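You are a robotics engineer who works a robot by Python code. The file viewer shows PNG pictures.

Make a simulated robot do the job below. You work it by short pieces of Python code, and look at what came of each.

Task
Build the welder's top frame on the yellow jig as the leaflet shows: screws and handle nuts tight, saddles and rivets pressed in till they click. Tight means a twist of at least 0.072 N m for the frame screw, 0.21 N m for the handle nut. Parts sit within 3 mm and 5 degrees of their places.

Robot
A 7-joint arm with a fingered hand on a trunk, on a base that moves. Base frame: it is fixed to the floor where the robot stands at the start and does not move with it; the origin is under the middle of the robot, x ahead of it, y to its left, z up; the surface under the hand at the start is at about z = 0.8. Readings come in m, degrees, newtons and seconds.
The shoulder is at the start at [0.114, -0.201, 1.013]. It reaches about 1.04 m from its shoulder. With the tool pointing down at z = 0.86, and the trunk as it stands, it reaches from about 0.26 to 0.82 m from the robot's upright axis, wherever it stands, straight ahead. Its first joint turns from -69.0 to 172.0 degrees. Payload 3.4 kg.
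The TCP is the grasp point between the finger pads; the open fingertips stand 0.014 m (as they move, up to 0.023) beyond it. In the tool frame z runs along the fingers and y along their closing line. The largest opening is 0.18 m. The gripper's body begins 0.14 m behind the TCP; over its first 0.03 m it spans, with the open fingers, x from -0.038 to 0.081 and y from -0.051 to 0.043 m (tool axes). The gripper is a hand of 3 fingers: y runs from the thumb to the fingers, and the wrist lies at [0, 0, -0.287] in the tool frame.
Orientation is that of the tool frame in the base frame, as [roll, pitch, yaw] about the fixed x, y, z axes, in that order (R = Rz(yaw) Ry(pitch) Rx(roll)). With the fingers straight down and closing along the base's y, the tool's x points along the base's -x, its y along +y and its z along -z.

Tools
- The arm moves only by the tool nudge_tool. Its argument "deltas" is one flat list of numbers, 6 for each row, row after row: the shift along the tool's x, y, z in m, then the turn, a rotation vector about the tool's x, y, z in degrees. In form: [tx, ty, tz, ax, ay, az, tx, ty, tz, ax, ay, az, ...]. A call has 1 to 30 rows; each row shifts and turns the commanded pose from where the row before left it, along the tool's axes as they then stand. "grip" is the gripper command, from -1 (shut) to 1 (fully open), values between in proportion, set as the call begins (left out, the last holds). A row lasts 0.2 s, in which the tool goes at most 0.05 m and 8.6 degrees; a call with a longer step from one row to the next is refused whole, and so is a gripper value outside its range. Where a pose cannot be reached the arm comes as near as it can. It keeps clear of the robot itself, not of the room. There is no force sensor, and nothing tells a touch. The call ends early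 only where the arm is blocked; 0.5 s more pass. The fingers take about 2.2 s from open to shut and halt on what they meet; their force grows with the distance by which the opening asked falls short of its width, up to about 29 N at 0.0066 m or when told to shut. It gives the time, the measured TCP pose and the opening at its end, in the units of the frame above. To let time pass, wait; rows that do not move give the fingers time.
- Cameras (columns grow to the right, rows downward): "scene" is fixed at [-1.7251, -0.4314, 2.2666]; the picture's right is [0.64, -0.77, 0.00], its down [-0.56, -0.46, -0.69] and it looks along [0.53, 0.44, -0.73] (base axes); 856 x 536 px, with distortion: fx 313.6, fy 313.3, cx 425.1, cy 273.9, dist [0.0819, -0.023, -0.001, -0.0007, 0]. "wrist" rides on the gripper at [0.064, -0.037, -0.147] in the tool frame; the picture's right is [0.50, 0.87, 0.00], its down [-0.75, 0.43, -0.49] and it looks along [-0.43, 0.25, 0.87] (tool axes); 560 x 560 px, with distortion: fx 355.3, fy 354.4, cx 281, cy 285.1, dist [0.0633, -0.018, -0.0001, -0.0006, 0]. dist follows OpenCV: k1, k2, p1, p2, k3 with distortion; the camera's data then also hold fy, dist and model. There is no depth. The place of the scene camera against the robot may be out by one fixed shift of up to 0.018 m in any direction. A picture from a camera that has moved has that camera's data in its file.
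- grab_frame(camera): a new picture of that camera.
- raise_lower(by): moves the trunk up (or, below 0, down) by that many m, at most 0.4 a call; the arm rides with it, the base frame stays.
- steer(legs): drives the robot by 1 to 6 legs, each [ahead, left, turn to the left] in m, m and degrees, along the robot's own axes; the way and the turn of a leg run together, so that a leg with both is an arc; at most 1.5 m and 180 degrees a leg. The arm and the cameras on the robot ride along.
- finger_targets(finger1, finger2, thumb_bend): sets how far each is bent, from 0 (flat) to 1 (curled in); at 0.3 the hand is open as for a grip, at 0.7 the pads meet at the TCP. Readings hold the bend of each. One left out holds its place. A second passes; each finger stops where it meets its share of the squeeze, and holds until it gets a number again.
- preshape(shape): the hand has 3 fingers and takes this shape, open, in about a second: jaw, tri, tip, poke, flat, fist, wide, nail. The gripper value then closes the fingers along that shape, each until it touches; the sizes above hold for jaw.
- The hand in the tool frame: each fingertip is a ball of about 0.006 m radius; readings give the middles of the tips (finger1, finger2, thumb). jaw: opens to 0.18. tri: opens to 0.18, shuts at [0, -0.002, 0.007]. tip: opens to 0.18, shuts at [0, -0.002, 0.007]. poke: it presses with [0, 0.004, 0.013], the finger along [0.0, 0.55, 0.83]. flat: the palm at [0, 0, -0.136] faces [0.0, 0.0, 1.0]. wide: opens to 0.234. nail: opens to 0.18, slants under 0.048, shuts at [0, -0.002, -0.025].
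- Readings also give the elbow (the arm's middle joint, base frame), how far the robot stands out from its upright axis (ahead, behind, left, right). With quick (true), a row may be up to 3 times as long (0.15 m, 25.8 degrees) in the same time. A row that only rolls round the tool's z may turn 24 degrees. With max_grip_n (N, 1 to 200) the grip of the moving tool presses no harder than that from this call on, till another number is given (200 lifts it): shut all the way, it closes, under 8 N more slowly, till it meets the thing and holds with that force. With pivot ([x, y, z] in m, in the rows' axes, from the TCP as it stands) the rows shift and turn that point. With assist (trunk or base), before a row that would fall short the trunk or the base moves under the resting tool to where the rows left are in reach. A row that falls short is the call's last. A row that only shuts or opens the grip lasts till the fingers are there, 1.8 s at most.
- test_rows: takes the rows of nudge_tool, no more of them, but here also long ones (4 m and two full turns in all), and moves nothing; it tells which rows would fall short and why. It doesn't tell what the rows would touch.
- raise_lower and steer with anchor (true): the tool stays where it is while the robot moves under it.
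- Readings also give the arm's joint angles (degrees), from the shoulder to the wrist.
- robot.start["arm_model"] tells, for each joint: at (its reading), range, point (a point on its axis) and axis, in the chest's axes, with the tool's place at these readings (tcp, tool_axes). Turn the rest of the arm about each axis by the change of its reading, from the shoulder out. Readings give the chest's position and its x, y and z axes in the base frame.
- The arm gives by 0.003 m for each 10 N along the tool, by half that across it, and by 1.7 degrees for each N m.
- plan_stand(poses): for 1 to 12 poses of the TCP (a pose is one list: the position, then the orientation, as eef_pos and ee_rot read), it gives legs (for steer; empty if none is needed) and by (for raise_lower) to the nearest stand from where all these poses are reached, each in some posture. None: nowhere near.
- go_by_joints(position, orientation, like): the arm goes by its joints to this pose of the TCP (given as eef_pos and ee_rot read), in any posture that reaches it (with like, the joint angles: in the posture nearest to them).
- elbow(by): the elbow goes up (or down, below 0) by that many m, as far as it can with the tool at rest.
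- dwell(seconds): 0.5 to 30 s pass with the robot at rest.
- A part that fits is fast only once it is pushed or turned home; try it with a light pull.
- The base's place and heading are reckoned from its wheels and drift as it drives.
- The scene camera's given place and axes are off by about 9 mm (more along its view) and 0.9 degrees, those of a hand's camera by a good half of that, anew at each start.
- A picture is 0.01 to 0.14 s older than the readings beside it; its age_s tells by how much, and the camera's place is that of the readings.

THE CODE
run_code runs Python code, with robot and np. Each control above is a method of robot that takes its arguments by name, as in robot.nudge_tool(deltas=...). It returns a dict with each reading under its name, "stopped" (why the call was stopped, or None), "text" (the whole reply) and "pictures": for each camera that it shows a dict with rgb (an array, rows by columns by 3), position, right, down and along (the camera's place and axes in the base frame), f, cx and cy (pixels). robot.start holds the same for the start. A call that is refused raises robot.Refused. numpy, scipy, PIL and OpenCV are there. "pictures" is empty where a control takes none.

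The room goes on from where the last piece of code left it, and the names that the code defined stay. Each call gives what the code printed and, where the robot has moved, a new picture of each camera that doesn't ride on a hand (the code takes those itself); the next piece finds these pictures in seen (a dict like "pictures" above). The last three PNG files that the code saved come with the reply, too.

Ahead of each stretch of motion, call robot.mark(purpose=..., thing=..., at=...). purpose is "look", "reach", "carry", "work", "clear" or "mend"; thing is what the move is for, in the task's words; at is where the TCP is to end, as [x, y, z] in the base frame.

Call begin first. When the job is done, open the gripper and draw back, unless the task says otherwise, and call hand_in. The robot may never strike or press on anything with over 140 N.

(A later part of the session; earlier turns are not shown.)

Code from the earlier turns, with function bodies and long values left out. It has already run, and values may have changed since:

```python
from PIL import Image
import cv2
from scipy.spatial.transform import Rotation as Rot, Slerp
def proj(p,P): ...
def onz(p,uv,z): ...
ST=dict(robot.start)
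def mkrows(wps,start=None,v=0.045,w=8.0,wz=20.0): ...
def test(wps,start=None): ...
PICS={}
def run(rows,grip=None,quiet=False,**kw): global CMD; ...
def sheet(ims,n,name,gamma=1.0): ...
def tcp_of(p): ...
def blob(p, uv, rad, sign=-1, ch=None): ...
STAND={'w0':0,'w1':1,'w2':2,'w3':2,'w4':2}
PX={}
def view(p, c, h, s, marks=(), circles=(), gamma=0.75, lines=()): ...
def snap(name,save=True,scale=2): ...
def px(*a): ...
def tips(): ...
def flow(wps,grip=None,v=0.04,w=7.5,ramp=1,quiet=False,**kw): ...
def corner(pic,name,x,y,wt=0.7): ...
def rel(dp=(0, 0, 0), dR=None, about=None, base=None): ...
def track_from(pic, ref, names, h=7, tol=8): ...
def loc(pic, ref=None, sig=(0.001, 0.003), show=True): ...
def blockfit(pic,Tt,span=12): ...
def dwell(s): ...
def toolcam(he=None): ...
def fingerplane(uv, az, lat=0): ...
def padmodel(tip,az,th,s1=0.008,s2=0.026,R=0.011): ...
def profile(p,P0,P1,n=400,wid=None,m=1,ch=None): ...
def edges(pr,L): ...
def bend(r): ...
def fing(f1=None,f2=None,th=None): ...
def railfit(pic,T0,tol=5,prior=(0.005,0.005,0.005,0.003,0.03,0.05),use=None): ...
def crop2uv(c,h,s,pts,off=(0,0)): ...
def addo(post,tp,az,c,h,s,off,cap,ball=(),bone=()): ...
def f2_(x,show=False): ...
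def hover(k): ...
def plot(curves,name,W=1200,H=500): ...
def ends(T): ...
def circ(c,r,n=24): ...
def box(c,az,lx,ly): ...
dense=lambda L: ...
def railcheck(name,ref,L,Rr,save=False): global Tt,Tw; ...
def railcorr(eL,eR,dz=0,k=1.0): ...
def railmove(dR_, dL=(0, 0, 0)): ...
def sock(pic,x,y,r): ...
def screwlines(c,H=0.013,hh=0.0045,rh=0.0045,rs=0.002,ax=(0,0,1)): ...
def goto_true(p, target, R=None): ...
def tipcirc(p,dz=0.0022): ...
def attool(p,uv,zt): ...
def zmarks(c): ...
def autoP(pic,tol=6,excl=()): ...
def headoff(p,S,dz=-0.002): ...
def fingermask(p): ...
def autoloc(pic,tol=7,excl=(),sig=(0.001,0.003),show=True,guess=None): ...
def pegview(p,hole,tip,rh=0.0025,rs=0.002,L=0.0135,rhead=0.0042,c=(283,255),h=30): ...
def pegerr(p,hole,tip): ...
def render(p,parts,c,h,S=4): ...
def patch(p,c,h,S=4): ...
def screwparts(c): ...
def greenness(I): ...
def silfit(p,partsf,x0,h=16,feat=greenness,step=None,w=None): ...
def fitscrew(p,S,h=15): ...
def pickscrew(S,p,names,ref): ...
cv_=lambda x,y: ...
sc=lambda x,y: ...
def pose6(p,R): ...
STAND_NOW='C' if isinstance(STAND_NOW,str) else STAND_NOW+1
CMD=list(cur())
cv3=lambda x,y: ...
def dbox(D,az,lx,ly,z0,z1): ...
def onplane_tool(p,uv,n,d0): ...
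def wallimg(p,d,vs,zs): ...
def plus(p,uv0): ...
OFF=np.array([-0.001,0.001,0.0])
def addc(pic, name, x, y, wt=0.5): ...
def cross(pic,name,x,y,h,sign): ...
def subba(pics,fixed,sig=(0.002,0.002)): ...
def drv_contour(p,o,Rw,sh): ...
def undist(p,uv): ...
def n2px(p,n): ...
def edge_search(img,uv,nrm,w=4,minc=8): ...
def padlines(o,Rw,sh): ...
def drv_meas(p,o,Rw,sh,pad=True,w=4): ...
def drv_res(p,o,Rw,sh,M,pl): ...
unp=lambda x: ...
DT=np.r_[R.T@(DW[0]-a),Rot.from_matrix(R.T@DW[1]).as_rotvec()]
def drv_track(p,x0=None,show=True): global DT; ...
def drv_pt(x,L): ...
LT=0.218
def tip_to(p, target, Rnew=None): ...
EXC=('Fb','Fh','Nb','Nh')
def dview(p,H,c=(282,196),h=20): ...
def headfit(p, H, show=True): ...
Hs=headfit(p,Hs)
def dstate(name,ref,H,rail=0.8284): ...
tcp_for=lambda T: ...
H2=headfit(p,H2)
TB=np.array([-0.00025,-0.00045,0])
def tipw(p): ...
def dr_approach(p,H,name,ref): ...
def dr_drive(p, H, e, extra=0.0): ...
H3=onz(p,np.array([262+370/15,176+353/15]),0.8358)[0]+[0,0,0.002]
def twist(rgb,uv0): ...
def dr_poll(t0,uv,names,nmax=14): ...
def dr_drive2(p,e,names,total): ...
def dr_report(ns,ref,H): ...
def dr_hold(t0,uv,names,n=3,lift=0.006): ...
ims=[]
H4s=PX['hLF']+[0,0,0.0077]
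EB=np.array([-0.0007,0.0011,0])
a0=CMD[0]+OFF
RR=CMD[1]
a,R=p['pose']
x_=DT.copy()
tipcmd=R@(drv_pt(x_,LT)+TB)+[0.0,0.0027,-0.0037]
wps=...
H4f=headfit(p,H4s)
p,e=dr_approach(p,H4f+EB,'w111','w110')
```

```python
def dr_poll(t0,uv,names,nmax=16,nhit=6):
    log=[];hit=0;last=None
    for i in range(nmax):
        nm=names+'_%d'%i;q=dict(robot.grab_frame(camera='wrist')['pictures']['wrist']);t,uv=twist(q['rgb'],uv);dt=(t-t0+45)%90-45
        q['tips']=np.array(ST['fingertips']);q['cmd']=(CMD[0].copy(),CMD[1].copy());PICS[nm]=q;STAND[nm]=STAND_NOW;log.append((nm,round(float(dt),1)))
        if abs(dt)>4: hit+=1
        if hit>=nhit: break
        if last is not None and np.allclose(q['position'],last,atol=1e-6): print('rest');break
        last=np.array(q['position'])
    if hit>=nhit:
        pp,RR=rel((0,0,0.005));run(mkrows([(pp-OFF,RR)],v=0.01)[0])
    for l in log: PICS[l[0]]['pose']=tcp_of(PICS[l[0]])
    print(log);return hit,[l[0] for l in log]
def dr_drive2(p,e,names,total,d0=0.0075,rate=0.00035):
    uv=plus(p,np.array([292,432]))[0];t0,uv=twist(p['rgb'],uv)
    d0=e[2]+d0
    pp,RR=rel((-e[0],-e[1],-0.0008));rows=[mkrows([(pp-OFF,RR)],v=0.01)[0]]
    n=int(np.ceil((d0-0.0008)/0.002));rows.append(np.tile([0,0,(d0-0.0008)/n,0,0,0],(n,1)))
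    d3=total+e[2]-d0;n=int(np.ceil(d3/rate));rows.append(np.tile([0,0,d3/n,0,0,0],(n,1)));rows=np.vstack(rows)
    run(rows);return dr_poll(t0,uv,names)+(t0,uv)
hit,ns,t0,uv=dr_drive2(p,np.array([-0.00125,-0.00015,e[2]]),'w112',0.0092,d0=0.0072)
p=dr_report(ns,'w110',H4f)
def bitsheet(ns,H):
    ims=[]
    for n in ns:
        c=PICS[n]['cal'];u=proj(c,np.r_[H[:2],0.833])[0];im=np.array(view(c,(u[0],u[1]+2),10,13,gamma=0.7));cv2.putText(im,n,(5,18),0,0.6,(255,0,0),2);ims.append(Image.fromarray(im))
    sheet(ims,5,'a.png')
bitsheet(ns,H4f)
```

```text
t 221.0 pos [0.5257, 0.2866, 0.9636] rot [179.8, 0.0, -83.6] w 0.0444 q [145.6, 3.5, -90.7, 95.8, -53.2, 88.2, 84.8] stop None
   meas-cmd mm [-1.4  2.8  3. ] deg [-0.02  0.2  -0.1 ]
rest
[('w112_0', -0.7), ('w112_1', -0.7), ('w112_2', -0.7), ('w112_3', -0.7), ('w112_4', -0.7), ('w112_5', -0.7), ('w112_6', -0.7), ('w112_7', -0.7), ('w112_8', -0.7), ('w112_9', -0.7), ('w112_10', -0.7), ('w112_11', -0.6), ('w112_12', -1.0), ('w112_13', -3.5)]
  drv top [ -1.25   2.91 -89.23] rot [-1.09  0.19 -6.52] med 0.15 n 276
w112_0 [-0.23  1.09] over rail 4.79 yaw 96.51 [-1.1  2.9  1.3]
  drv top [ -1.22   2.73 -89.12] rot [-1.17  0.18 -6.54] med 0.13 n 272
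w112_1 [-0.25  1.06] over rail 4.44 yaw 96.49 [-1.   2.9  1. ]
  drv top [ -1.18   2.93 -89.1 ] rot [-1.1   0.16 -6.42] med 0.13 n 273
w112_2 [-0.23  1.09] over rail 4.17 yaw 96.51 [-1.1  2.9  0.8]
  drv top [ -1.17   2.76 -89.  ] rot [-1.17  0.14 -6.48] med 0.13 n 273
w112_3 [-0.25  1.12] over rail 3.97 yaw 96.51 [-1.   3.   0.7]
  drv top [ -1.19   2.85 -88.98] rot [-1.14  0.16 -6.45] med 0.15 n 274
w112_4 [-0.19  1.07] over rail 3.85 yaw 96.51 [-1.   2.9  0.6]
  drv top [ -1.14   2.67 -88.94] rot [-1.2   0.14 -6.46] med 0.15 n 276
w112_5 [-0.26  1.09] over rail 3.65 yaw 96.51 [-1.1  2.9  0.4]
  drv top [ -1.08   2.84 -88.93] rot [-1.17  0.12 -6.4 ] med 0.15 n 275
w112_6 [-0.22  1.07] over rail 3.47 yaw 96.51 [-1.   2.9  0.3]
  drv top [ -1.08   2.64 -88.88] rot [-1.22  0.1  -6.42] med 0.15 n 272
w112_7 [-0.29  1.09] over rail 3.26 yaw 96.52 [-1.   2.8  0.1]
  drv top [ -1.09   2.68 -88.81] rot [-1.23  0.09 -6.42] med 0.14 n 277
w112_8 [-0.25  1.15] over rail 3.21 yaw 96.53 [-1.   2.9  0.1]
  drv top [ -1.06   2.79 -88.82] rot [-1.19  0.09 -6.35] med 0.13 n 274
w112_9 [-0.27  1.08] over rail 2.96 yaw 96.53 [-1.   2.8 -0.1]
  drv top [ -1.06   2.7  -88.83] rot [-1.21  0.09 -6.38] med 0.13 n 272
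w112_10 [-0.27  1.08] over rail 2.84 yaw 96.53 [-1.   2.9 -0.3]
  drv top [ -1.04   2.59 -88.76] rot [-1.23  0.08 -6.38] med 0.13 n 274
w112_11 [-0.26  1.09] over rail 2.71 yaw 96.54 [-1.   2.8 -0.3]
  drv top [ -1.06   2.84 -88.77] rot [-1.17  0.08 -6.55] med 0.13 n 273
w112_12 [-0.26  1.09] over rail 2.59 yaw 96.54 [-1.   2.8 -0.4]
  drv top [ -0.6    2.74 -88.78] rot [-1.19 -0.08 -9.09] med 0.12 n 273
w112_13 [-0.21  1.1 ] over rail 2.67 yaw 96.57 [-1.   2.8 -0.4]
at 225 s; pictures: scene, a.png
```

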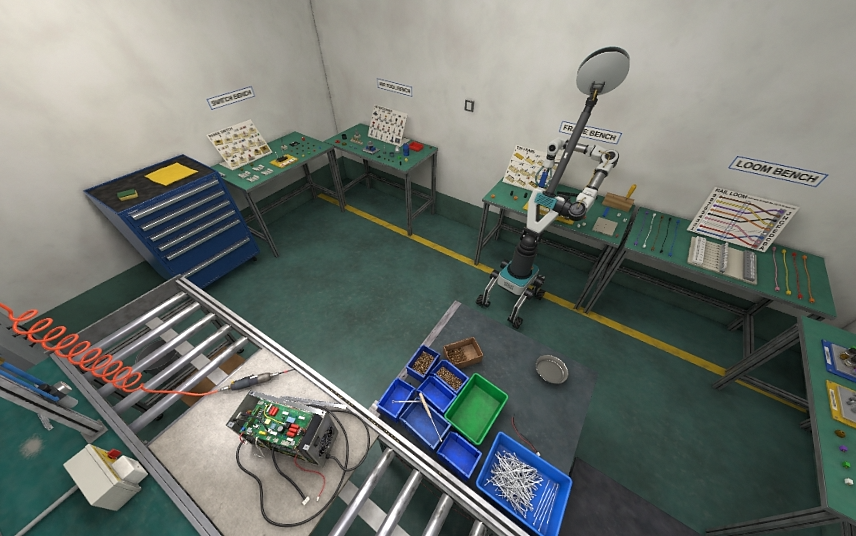

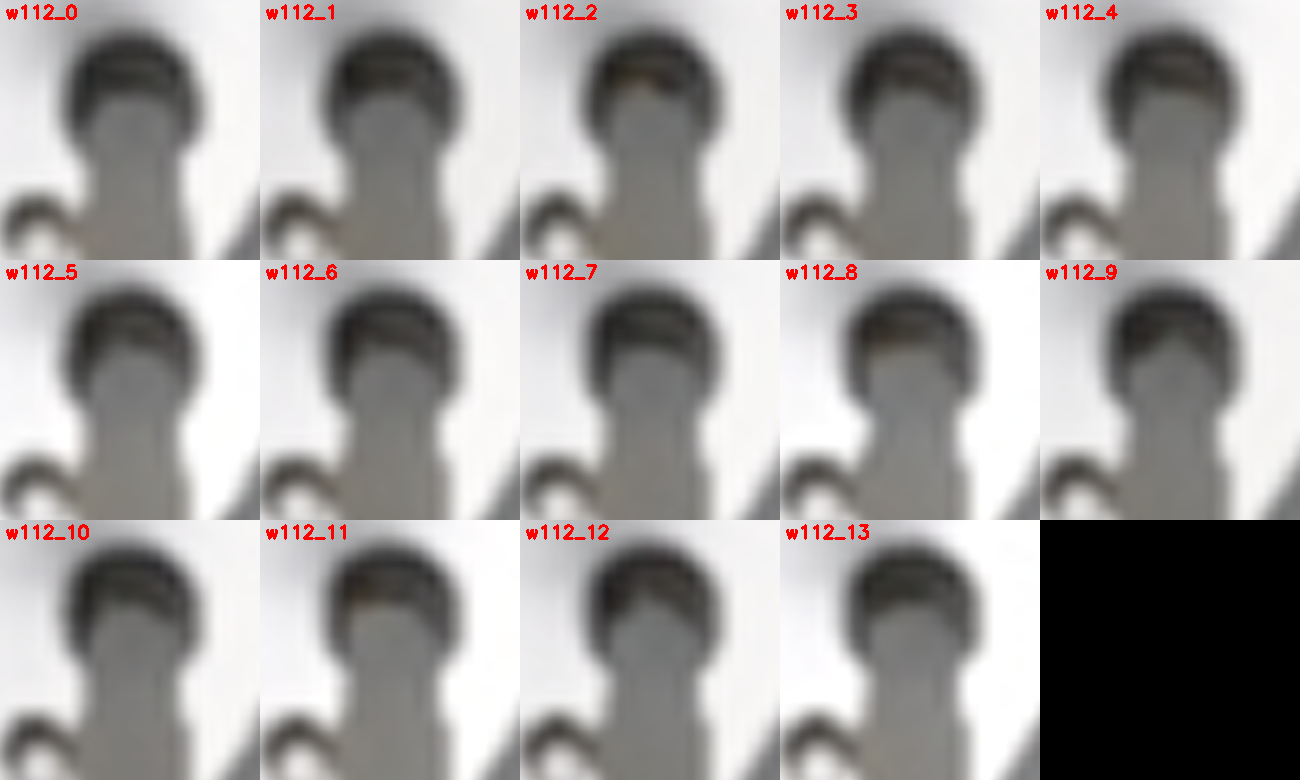

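```python
q=snap('w113',False);q2=snap('w114',False);p=dr_report(['w113','w114'],'w110',H4f);bitsheet(['w112_12','w112_13','w113','w114'],H4f)
```

```text
w113 pose [0.5268 0.286  0.9614] yaw 96.75 tilt [ 0.18 -0.02] | meas-cmd [-0.3  2.2  0.8] [-0.02 -0.18  0.25]
w114 pose [0.5265 0.2865 0.9605] yaw 96.48 tilt [ 0.11 -0.02] | meas-cmd [-0.6  2.7 -0.1] [-0.02 -0.11 -0.02]
  drv top [ -5.85   0.12 -89.24] rot [-1.85  1.52  3.54] med 0.18 n 276
w113 [-0.33  1.08] over rail 3.65 yaw 96.89 [-1.1  2.8  0. ]
  drv top [ -5.61   0.61 -89.16] rot [-1.78  1.44  4.6 ] med 0.15 n 269
w114 [-0.44  1.09] over rail 2.61 yaw 96.66 [-0.9  2.8 -0.9]
at 227 s; pictures: a.png
```

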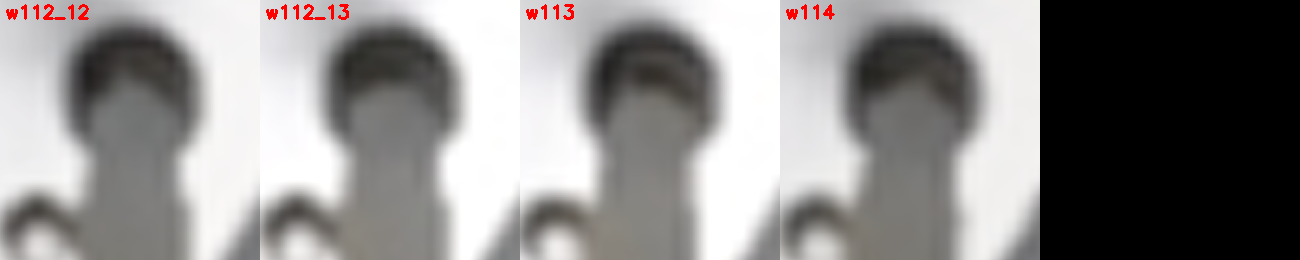

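```python
pp,RR=rel((0,0,0.005));run(mkrows([(pp-OFF,RR)],v=0.01)[0]);tips()
q=snap('w115',False);p=dr_report(['w115'],'w110',H4f)
a,R=p['pose'];o=a+R@DT[:3];Rw=R@Rot.from_rotvec(DT[3:]).as_matrix()
for t in ST['fingertips']: print(np.round(Rw.T@(a+R@(np.array(t)+[0.00055,-0.0002,0.0022])-o)*1000,1))
sheet([Image.fromarray(PICS[n]['rgb'][150:500,115:465]).resize((600,600)) for n in ('w112_12','w113','w114','w115')],2,'a.png')
```

```text
t 228.4 pos [0.5287, 0.286, 0.9625] rot [-180.0, -0.1, -83.5] w 0.043 q [145.7, 3.6, -90.7, 95.9, -53.3, 88.3, 84.9] stop None
   meas-cmd mm [ 1.6  2.2 -3.1] deg [-0.1  -0.01  0.  ]
   tips [[21.7, 15.1, 5.8], [-27.3, 11.8, 5.7], [0.0, -20.8, 5.3]] bend [0.61, 0.6, 0.62] w 0.043
w115 pose [0.5268 0.2847 0.9626] yaw 96.56 tilt [ 0.21 -0.16] | meas-cmd [-0.3  0.9 -3.1] [-0.16 -0.21  0.06]
  drv top [ -2.12   1.66 -88.21] rot [-1.75  0.28  2.61] med 0.15 n 266
w115 [-0.53  1.15] over rail 3.60 yaw 96.58 [-0.5  2.5 -3.9]
[24.4  9.2 96.7]
[-24.7   8.1  96.3]
[  1.1 -25.7  95. ]
at 228 s; pictures: scene, a.png
```

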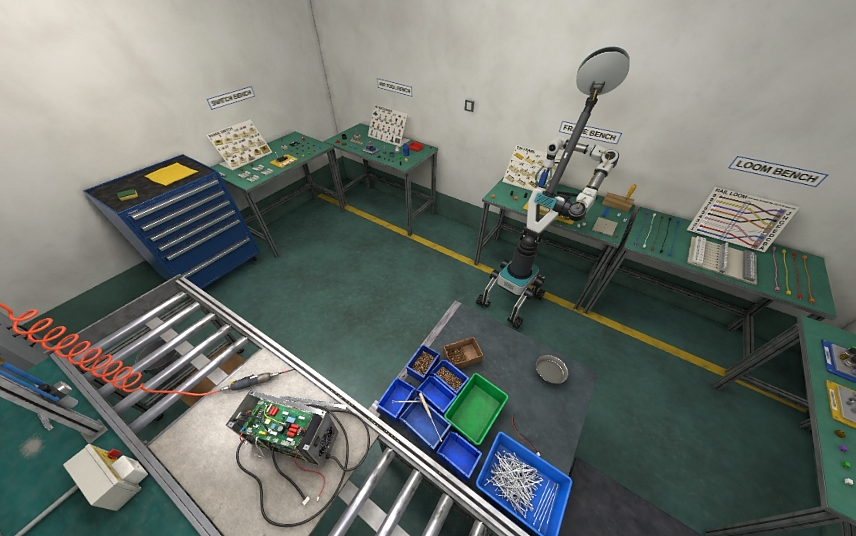

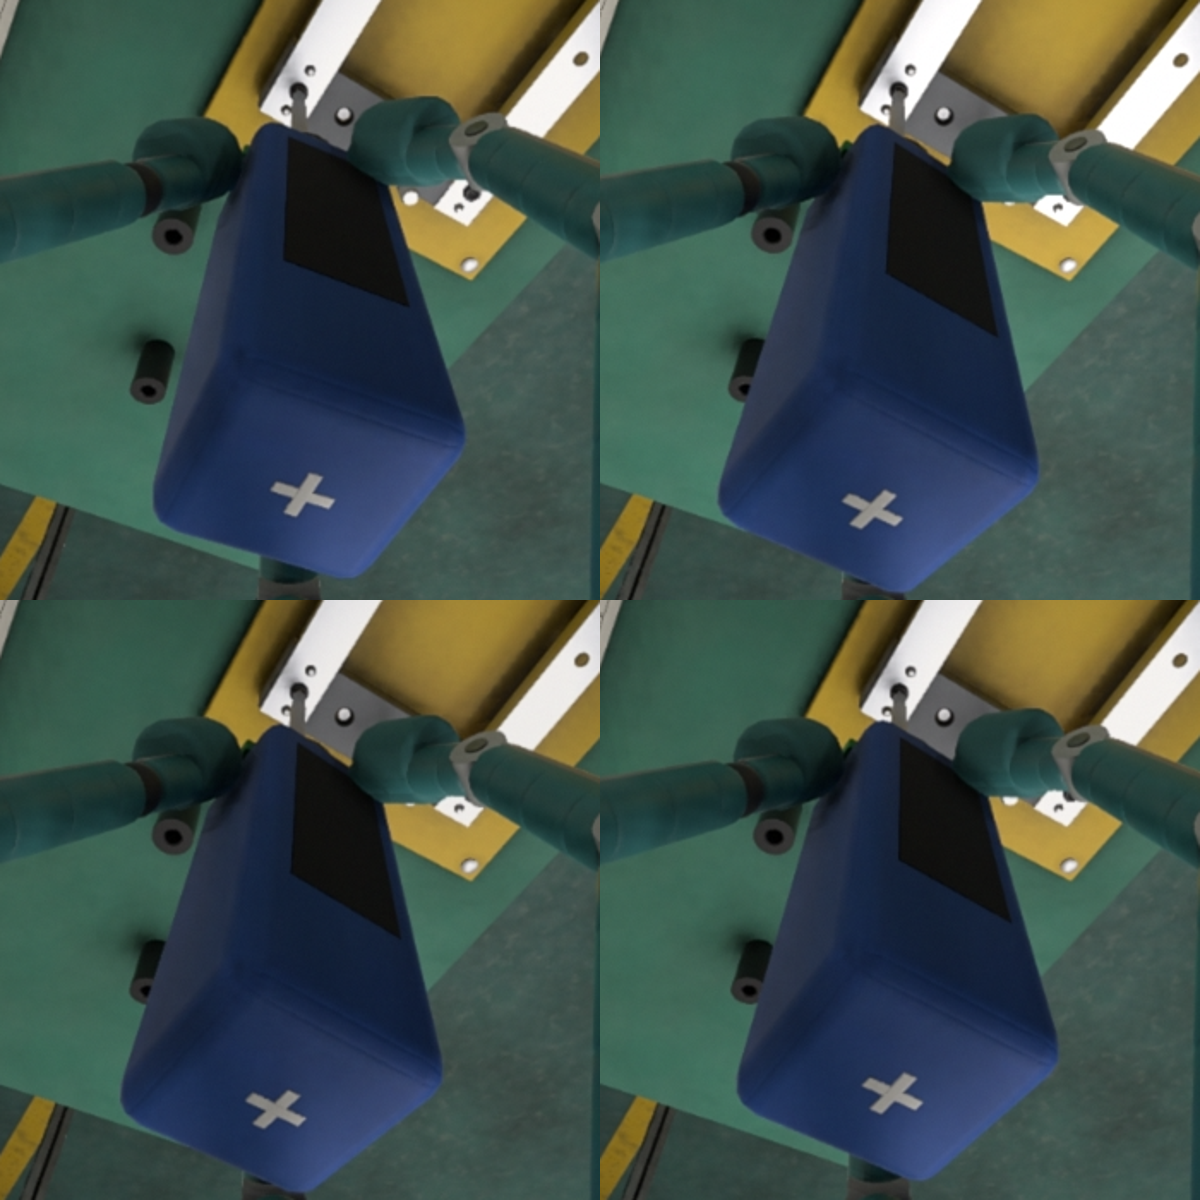

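```python
H3t=np.r_[PX['hLN'][:2]*0.5+H3[:2]*0.5,0.8324]
a0=CMD[0]+OFF;RR=CMD[1];a,R=p['pose'];tipcmd=R@(drv_pt(DT,LT)+TB)+[0.0,0.0027,-0.0037];print(tipcmd)
wps=[(a0+[0,0,0.011],RR,0.007),(tcp_for([0.507,0.266,0.855]),RR),(tcp_for([0.472,0.249,0.858]),RR),(tcp_for([0.435,0.258,0.858]),RR),(tcp_for(H3t+EB+[0,0,0.010]),RR,0.012)]
robot.mark(purpose='carry',thing='power screwdriver',at=[float(x) for x in wps[-1][0]])
flow(wps,v=0.03);tips()
p=snap('w116',False);p=loc('w116','w105');drv_track(p);print(tipw(p)-H3t)
sheet(dview(p,H3t,c=(284,202)),2,'a.png')
```

```text
[-0.0074  0.0029 -0.1334]
t 230.8 pos [0.4246, 0.2744, 0.9736] rot [-180.0, -0.1, -83.6] w 0.0421 q [152.7, 2.6, -85.1, 106.3, -46.5, 84.2, 96.7] stop None
   meas-cmd mm [ 1.4  2.5 -2.2] deg [-0.1  -0.01 -0.1 ]
   tips [[23.9, 14.6, 6.7], [-25.1, 13.2, 6.4], [0.1, -21.1, 5.6]] bend [0.61, 0.6, 0.62] w 0.0421
w116 pose [0.4235 0.2741 0.9734] yaw 96.37 tilt [ 0.39 -0.18] | meas-cmd [ 0.2  2.2 -2.4] [-0.18 -0.39 -0.13]
  loc w116 6 feat, med 0.11 corr [ 0.22  0.91 -0.14  0.02  0.04  0.07] true-cmd [ 0.5  3.1 -2.5] []
  drv top [ -0.04  -0.41 -87.67] rot [-3.29 -0.32 -3.71] med 0.14 n 260
[-0.0037  0.0007  0.0108]
at 231 s; pictures: scene, a.png
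```

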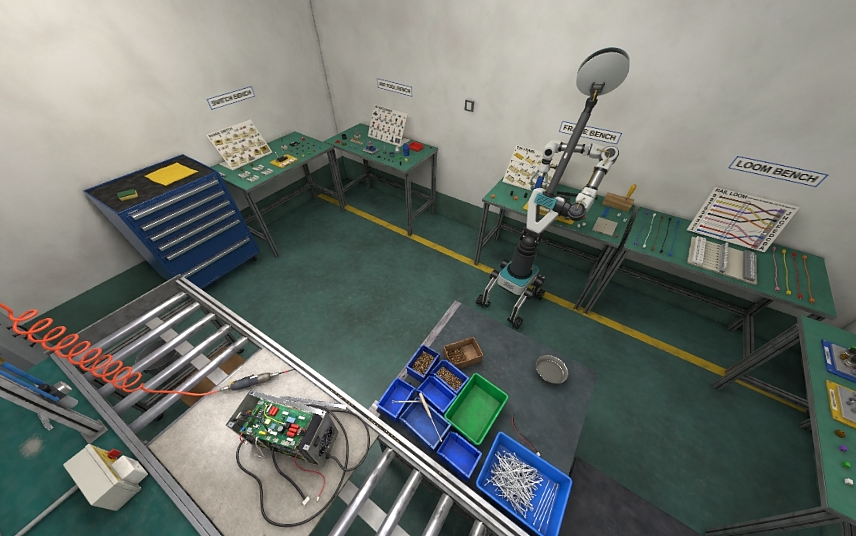

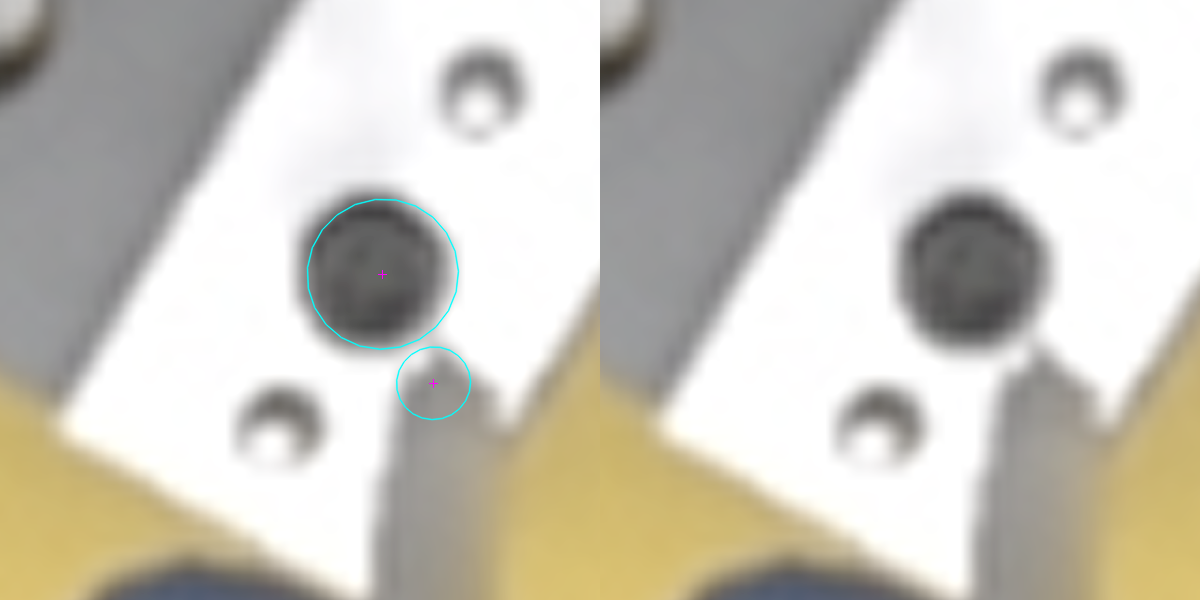

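```python
Tg=np.r_[H3[:2]+[-0.00038,0.0014],0.8324]
def dr_upright(p,target,frac=1.0):
    a,R=p['pose'];ax=R@Rot.from_rotvec(DT[3:]).apply([0,0,1]);rv=np.cross(ax,[0,0,-1])*frac;dR=Rot.from_rotvec(rv).as_matrix();t=tipw(p)
    a2=np.array(target)+dR@(a-t);return CMD[0]+OFF+(a2-a),dR@CMD[1]
robot.mark(purpose='work',thing='frame screw',at=[0.43,0.274,0.96])
pp,RR=dr_upright(p,Tg+[0,0,0.003],0.9);flow([(pp,RR,0.005)],ramp=0,w=1.5)
p=snap('w117',False);p=loc('w117','w105');drv_track(p);e=tipw(p)-Tg;print(np.round(e*1000,2))
sheet(dview(p,H3t,c=(288,204)),2,'a.png')
```

```text
t 231.8 pos [0.4219, 0.2749, 0.9665] rot [-177.4, -0.2, -83.6] w 0.043 q [153.9, 2.2, -85.1, 108.1, -47.9, 82.9, 98.6] stop None
   meas-cmd mm [ 0.9  2.9 -1.8] deg [-0.19  0.04 -0.1 ]
w117 pose [0.4216 0.2741 0.9653] yaw 96.36 tilt [2.83 0.02] | meas-cmd [ 0.6  2.1 -3. ] [-0.25 -0.18 -0.15]
  loc w117 6 feat, med 0.10 corr [-0.44  0.23  0.11 -0.07  0.06  0.04] true-cmd [ 0.1  2.3 -2.9] []
  drv top [ -0.01   1.05 -87.85] rot [-2.46 -0.33 -3.78] med 0.15 n 258
[ 0.8  -0.87  2.73]
at 232 s; pictures: scene, a.png
```

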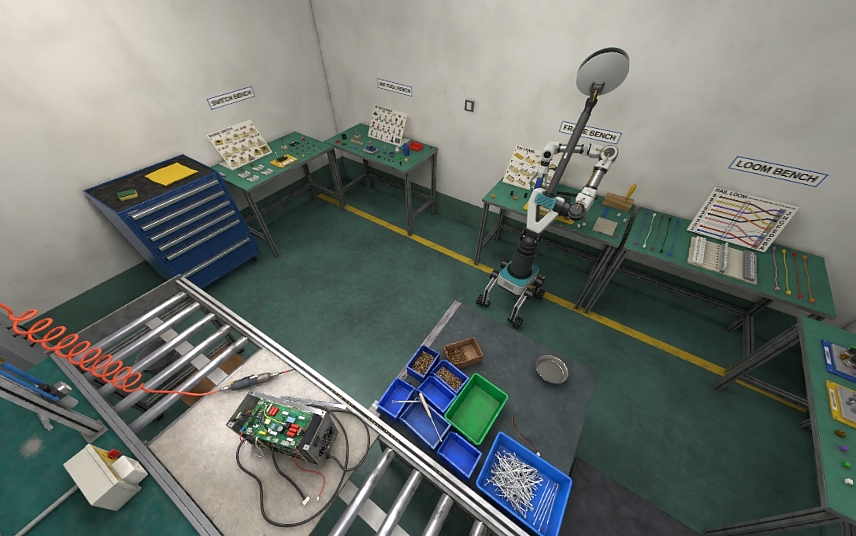

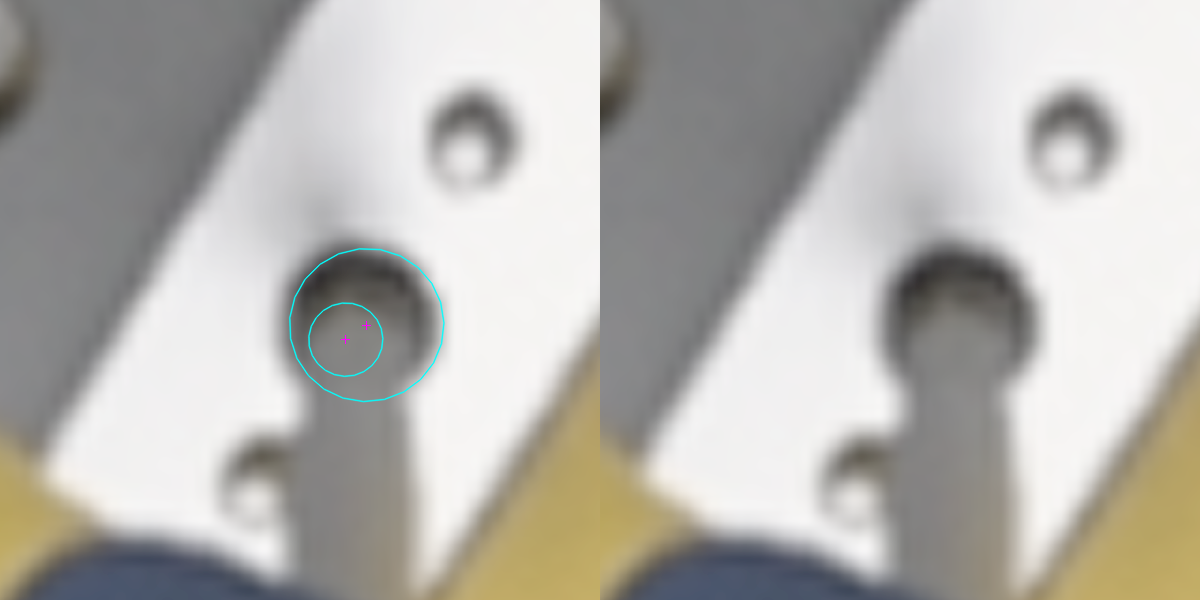

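```python
uv=plus(p,np.array([288,428]))[0];t0,uv=twist(p['rgb'],uv)
p1,RR=rel((-0.0008,0.00085,-0.001));p2,_=rel((-0.0008,0.00085,-0.0108))
run(mkrows([(p1-OFF,RR,0.01),(p2-OFF,RR,0.0025)],v=0.01)[0])
ns=dr_hold(t0,uv,'w118',5,0.0075)
p=dr_report(ns,'w105',H3);bitsheet(ns,H3t)
```

```text
t 233.4 pos [0.4194, 0.2754, 0.9603] rot [-177.7, -0.1, -83.4] w 0.0433 q [153.5, 1.8, -85.4, 108.6, -48.4, 82.1, 98.8] stop None
   meas-cmd mm [-0.8  2.5  2.8] deg [-0.12  0.35  0.1 ]
t 235.8 pos [0.4214, 0.2742, 0.9617] rot [-177.4, -0.3, -83.5] w 0.0434 q [153.7, 1.9, -85.2, 108.5, -48.2, 82.4, 98.8] stop None
   meas-cmd mm [ 1.2  1.3 -3.3] deg [-0.29  0.03  0.  ]
[('w118_0', -22.4), ('w118_1', 0.6), ('w118_2', -8.7), ('w118_3', -6.8), ('w118_4', -2.8)]
  drv top [ -1.16   4.98 -90.4 ] rot [ -1.19   0.16 -26.3 ] med 0.18 n 280
w118_0 [-0.54  1.23] over rail 2.82 yaw 96.77 [-0.8  3.   1.5]
  drv top [ -5.45   0.63 -89.71] rot [-2.23  1.31 -4.54] med 0.11 n 271
w118_1 [-0.45  1.4 ] over rail 2.72 yaw 96.79 [-1.   2.7  1.9]
  drv top [ -4.32   1.56 -90.53] rot [ -2.21   0.88 -12.52] med 0.14 n 286
w118_2 [-0.65  1.37] over rail 2.94 yaw 96.81 [-0.7  2.9  1.4]
  drv top [ -4.86   1.65 -90.86] rot [ -2.1    0.95 -10.47] med 0.15 n 271
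w118_3 [-0.51  1.46] over rail 3.02 yaw 96.60 [-0.5  2.5  1.1]
  drv top [ -5.41   1.64 -91.12] rot [-1.98  1.22 -6.21] med 0.12 n 273
w118_4 [-0.47  1.51] over rail 3.77 yaw 96.73 [-1.   2.6  1.6]
at 236 s; pictures: scene, a.png
```

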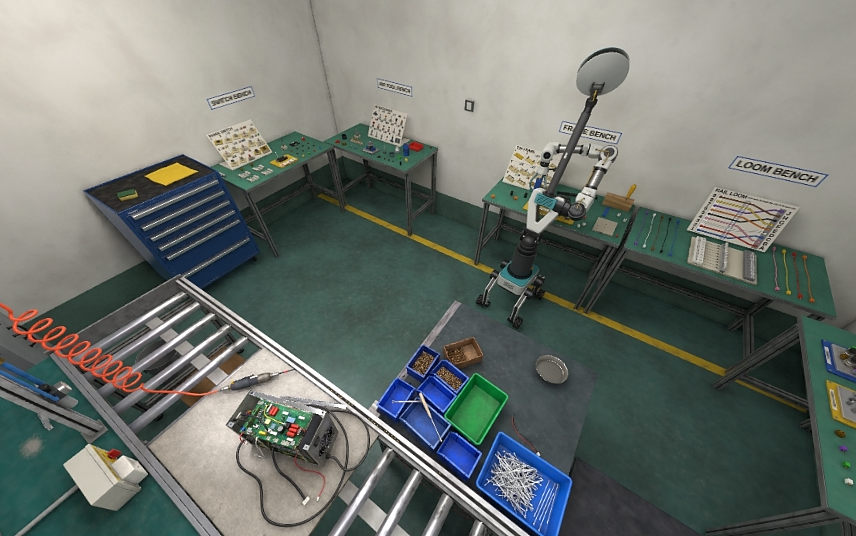

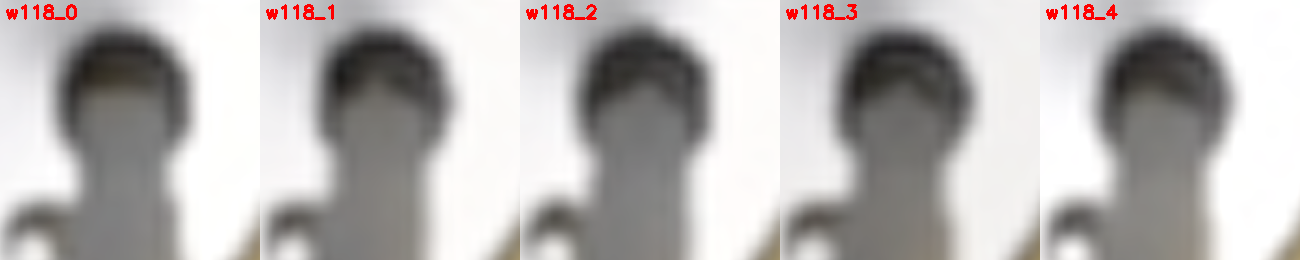

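```python
q=snap('w119',False);p=dr_report(['w119'],'w105',H3)
a,R=p['pose'];o=a+R@DT[:3];Rw=R@Rot.from_rotvec(DT[3:]).as_matrix()
for t in ST['fingertips']: print(np.round(Rw.T@(a+R@(np.array(t)+[0.00055,-0.0002,0.0022])-o)*1000,1))
RH=np.array([0.8515,-0.1677,0.870])
a0=CMD[0]+OFF;RR=CMD[1];tipcmd=R@(drv_pt(DT,LT)+TB)+[-0.0006,0.0011,0.0];print(tipcmd)
wps=[(a0+[0,0,0.012],RR,0.007),(tcp_for([0.44,0.243,0.875]),RR),(tcp_for([0.53,0.155,0.905]),RR),(tcp_for([0.80,-0.125,0.905]),RR),(tcp_for(RH+EB+[0,0,0.022]),RR,0.02)]
test([(w[0]-OFF,w[1]) for w in wps])
robot.mark(purpose='carry',thing='power screwdriver',at=[float(x) for x in wps[-1][0]])
flow(wps,v=0.042);tips()
p=snap('w120',False);p=autoloc('w120',tol=5,excl=EXC,sig=(0.002,0.003));drv_track(p)
c_h,_r=blob(p,proj(p,RH)[0],5.8,-1);print(onz(p,c_h,0.87),_r);print(tipw(p)-EB-RH)
sheet(dview(p,RH,c=(286,200)),2,'a.png');view(p,(280,280),280,2).save('b.png')
```

```text
w119 pose [0.419  0.2742 0.9619] yaw 96.59 tilt [2.79 0.08] | meas-cmd [-1.2  1.3 -3.2] [-0.21 -0.14  0.08]
  drv top [ -3.53   1.87 -89.14] rot [-2.18  0.47 -9.71] med 0.13 n 271
w119 [-0.49  1.42] over rail 3.41 yaw 96.65 [-0.4  2.  -4.2]
[24.4 10.6 97.9]
[-23.8   5.5  97.7]
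[  7.1 -25.9  95.5]
[-0.0039  0.0015 -0.129 ]
every row is in reach
fingertips at the last pose, as now bent (base frame): [[0.846, -0.192, 1.014], [0.838, -0.143, 1.013], [0.876, -0.165, 1.016]]
t 241.3 pos [0.8552, -0.1668, 1.0203] rot [-177.4, -0.3, -83.6] w 0.0433 q [141.5, 39.4, -102.5, 57.0, -74.5, 108.3, 10.9] stop None
   meas-cmd mm [ 0.5  1.3 -0.7] deg [-0.29  0.03 -0.1 ]
   tips [[22.8, 12.9, 5.6], [-25.3, 15.6, 5.9], [-0.2, -20.0, 4.8]] bend [0.61, 0.6, 0.62] w 0.0433
w120 pose [ 0.8539 -0.1668  1.0208] yaw 96.50 tilt [ 2.73 -0.07] | meas-cmd [-0.9  1.2 -0.2] [-0.36 -0.08 -0.02]
  loc w120 9 feat, med 0.19 corr [ 0.4   0.81 -0.05 -0.   -0.03 -0.06] true-cmd [-0.5  2.1 -0.3] []
    ['Fe', 'Ff', 'Nd', 'Ne', 'Nf', 'LHN', 'RHF', 'RHN', 'C3']
  drv top [ -2.08  -2.82 -88.12] rot [-5.42  0.14 -5.92] med 0.17 n 277
[[ 0.8523 -0.1677  0.87  ]] 5.761306065116057
[-0.0075 -0.0008  0.0211]
at 241 s; pictures: scene, a.png, b.png
```

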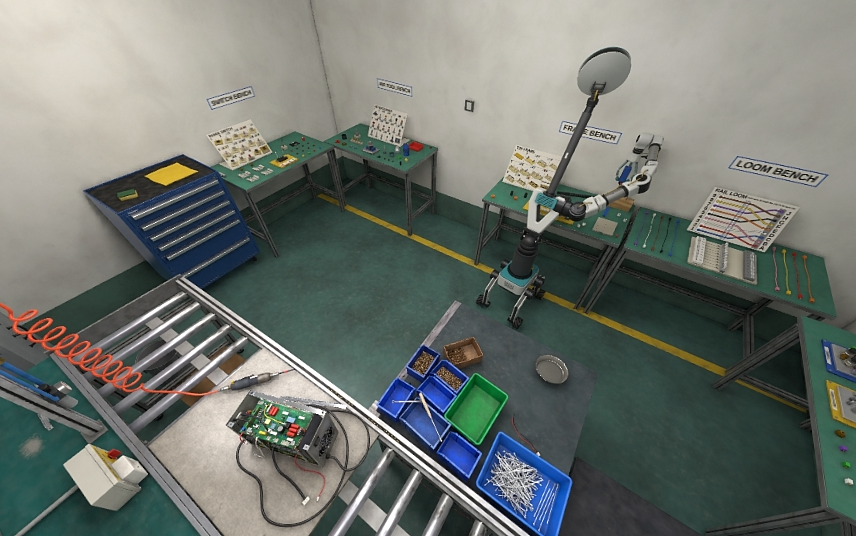

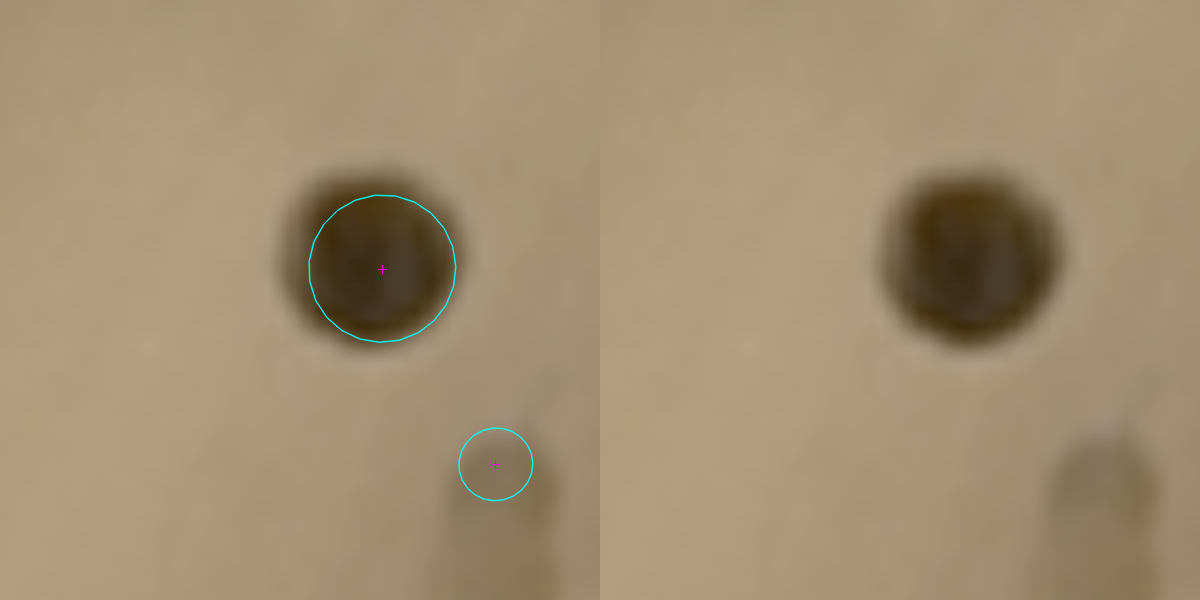

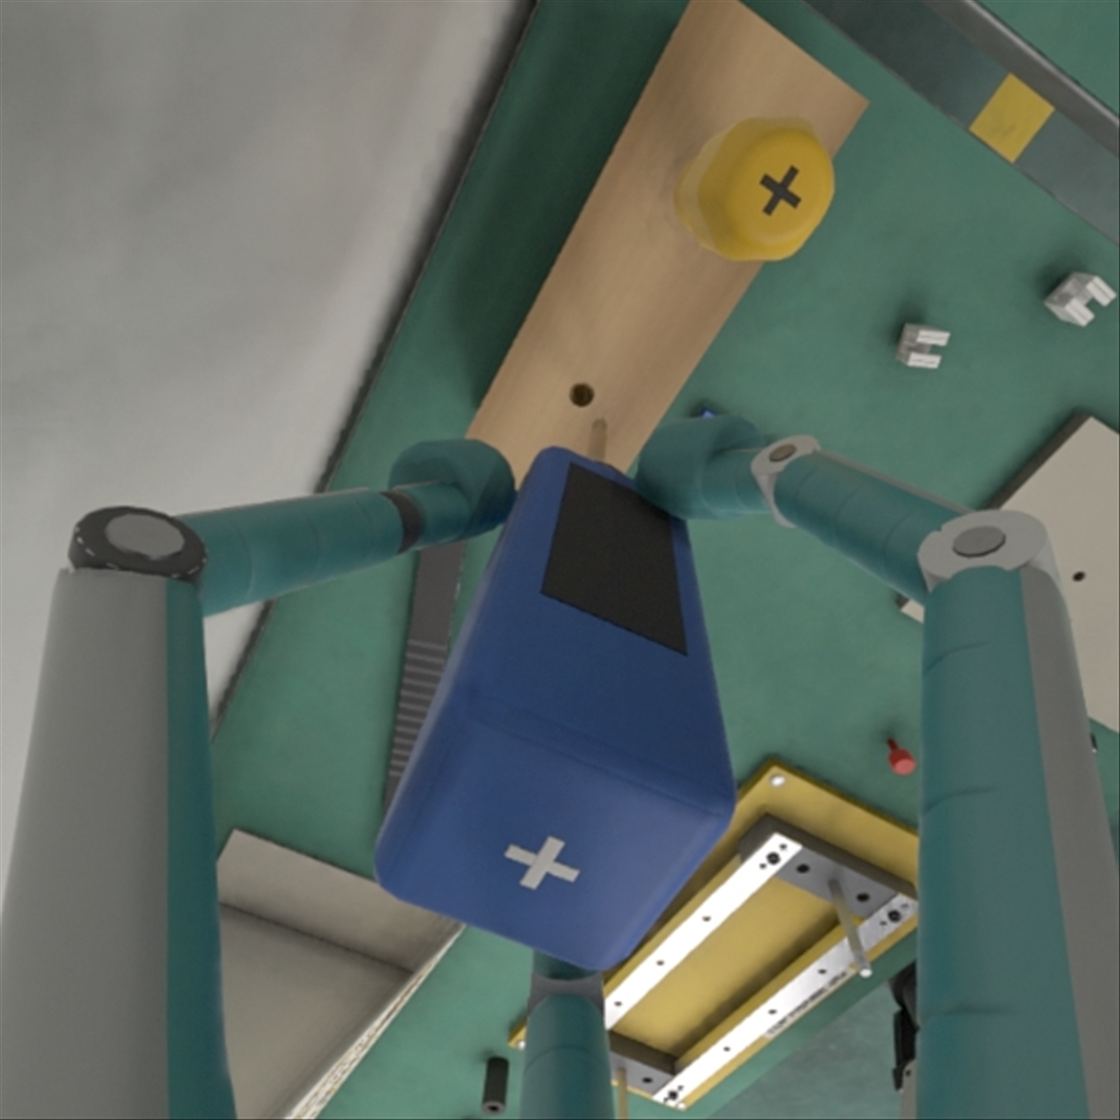

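```python
RH=np.array([0.8521,-0.1677,0.870])
pp,RR=dr_upright(p,RH+EB+[0,0,0.004],1.0);flow([(pp,RR,0.007)],ramp=0,w=1.5)
p=snap('w121',False);p=loc('w121','w120');drv_track(p);e=tipw(p)-EB-RH;print(np.round(e*1000,2))
sheet(dview(p,RH,c=(294,206)),2,'a.png')
```

```text
t 242.6 pos [0.8574, -0.1679, 1.004] rot [-174.7, 0.7, -83.6] w 0.0426 q [140.5, 42.6, -101.6, 61.8, -74.8, 104.5, 12.7] stop None
   meas-cmd mm [ 0.3  1.9 -0.2] deg [-0.08  0.02 -0.12]
w121 pose [ 0.8566 -0.1666  1.0042] yaw 96.29 tilt [5.25 1.46] | meas-cmd [-0.4  3.1 -0. ] [ 0.1  -0.04 -0.14]
  loc w121 8 feat, med 0.08 corr [-0.32 -0.66 -0.11 -0.14  0.1   0.08] true-cmd [-0.7  2.5 -0.1] []
  drv top [ -2.16  -4.43 -87.72] rot [-6.46  0.15 -6.26] med 0.13 n 279
[-2.93  0.64  3.97]
at 243 s; pictures: scene, a.png
```

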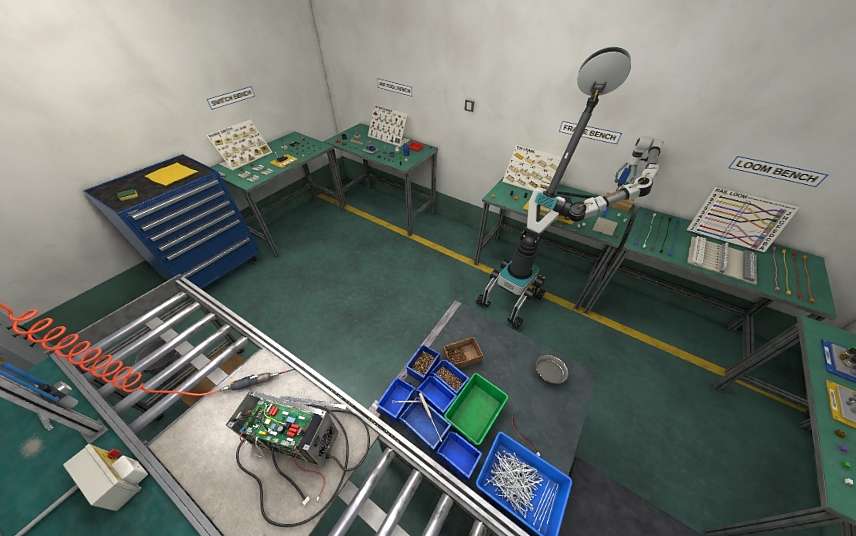

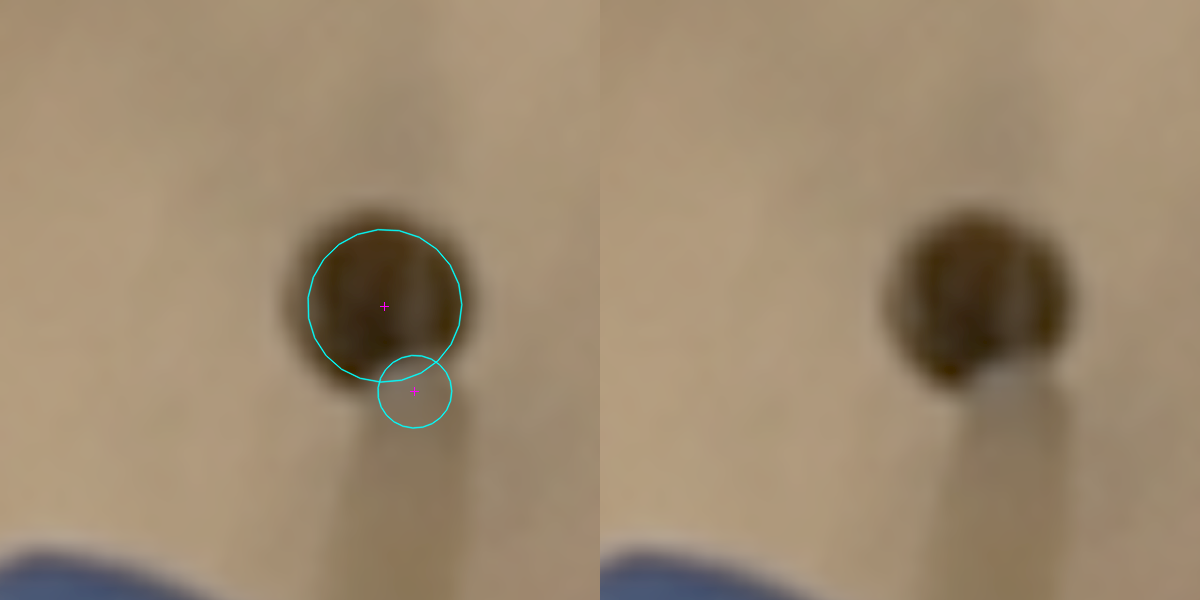

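```python
p1,RR=rel((0.0040,-0.0008,-0.001));p2,_=rel((0.0046,-0.0008,-0.010));p3,_=rel((0.0046,-0.0008,-0.028))
run(mkrows([(p1-OFF,RR,0.005),(p2-OFF,RR,0.005),(p3-OFF,RR,0.01)],v=0.01)[0]);tips()
p=snap('w122',False);p=loc('w122','w120');drv_track(p);e=tipw(p)-EB-RH;print(np.round(e*1000,2))
a,R=p['pose'];print('axis',np.degrees(R@Rot.from_rotvec(DT[3:]).apply([0,0,1]))[:2])
sheet(dview(p,RH,c=(294,212)),2,'a.png')
```

```text
t 244.2 pos [0.862, -0.1698, 0.9755] rot [-174.7, 0.6, -83.5] w 0.0429 q [139.1, 43.8, -103.3, 64.3, -74.9, 101.3, 13.5] stop None
   meas-cmd mm [ 0.3  0.8 -0.7] deg [-0.18  0.01 -0.02]
   tips [[22.8, 12.9, 5.6], [-25.2, 15.7, 8.1], [-0.2, -20.0, 4.8]] bend [0.61, 0.6, 0.62] w 0.0429
w122 pose [ 0.8612 -0.1697  0.9756] yaw 96.45 tilt [5.45 1.14] | meas-cmd [-0.4  0.9 -0.6] [-0.24 -0.25 -0.02]
  loc w122 5 feat, med 0.14 corr [-0.04  0.76  0.19 -0.01  0.03 -0.1 ] true-cmd [-0.5  1.6 -0.4] []
  drv top [ -2.2   -5.18 -87.56] rot [-7.01  0.16 -6.3 ] med 0.13 n 280
[  1.27  -1.73 -24.41]
axis [-1.4587 -0.1969]
at 244 s; pictures: scene, a.png
```

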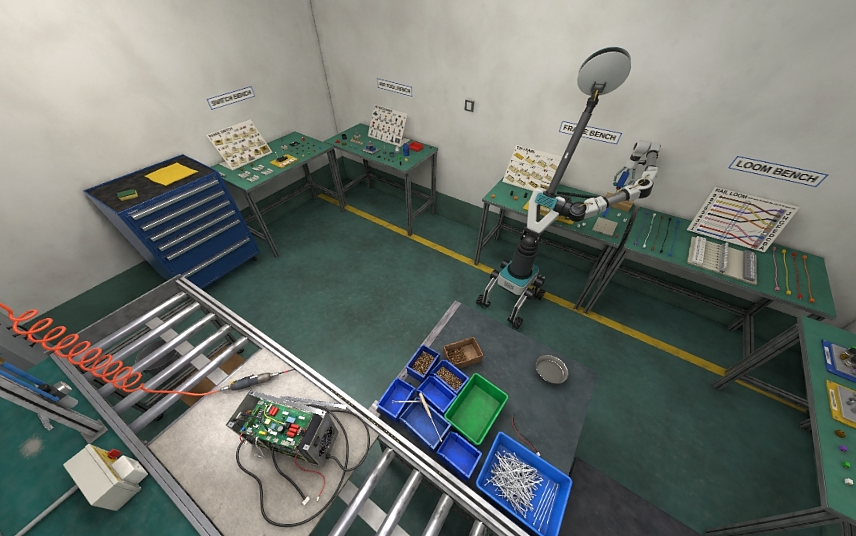

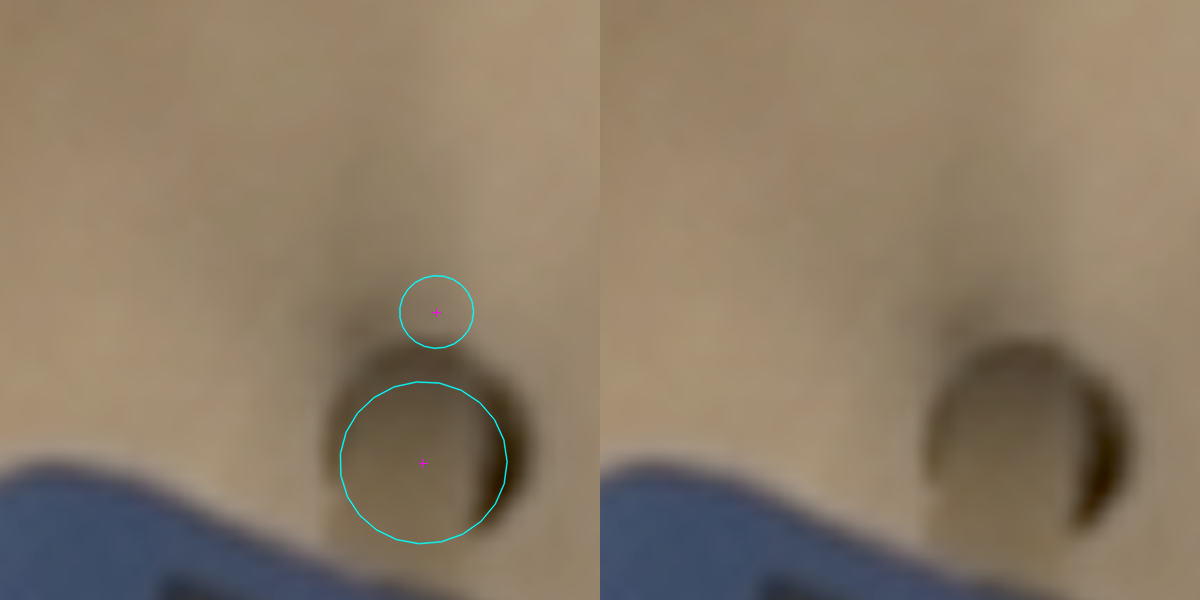

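```python
p1,RR=rel((-0.0025,0.0010,-0.012));p2,_=rel((-0.0038,0.0012,-0.030));p3,_=rel((-0.0038,0.0012,-0.0385))
run(mkrows([(p1-OFF,RR,0.012),(p2-OFF,RR,0.012),(p3-OFF,RR,0.005)],v=0.01)[0]);tips()
p=snap('w123',False);p=loc('w123','w120');drv_track(p);e=tipw(p)-EB-RH;print(np.round(e*1000,2))
a,R=p['pose'];print('axis',np.degrees(R@Rot.from_rotvec(DT[3:]).apply([0,0,1]))[:2],'top',a+R@DT[:3])
```

```text
t 246.0 pos [0.8588, -0.1684, 0.9374] rot [-174.6, 0.5, -83.7] w 0.0428 q [136.5, 46.4, -103.3, 69.5, -76.0, 97.9, 15.8] stop None
   meas-cmd mm [ 0.9  1.  -0.3] deg [-0.27 -0.1  -0.22]
   tips [[22.8, 12.9, 5.6], [-25.5, 15.5, 6.1], [-0.2, -20.0, 4.8]] bend [0.61, 0.6, 0.62] w 0.0428
w123 pose [ 0.857  -0.1682  0.9372] yaw 96.39 tilt [5.44 1.12] | meas-cmd [-0.9  1.2 -0.5] [-0.25 -0.24 -0.08]
  loc w123 3 feat, med 0.19 corr [-0.18  0.12  0.09 -0.03  0.   -0.03] true-cmd [-1.   1.3 -0.5] []
  drv top [ -2.02  -2.91 -88.02] rot [-5.4   0.21 -5.95] med 0.16 n 277
[  0.72  -0.5  -62.76]
axis [0.1561 0.0031] top [ 0.8511 -0.1674  1.0252]
at 246 s; pictures: scene
```

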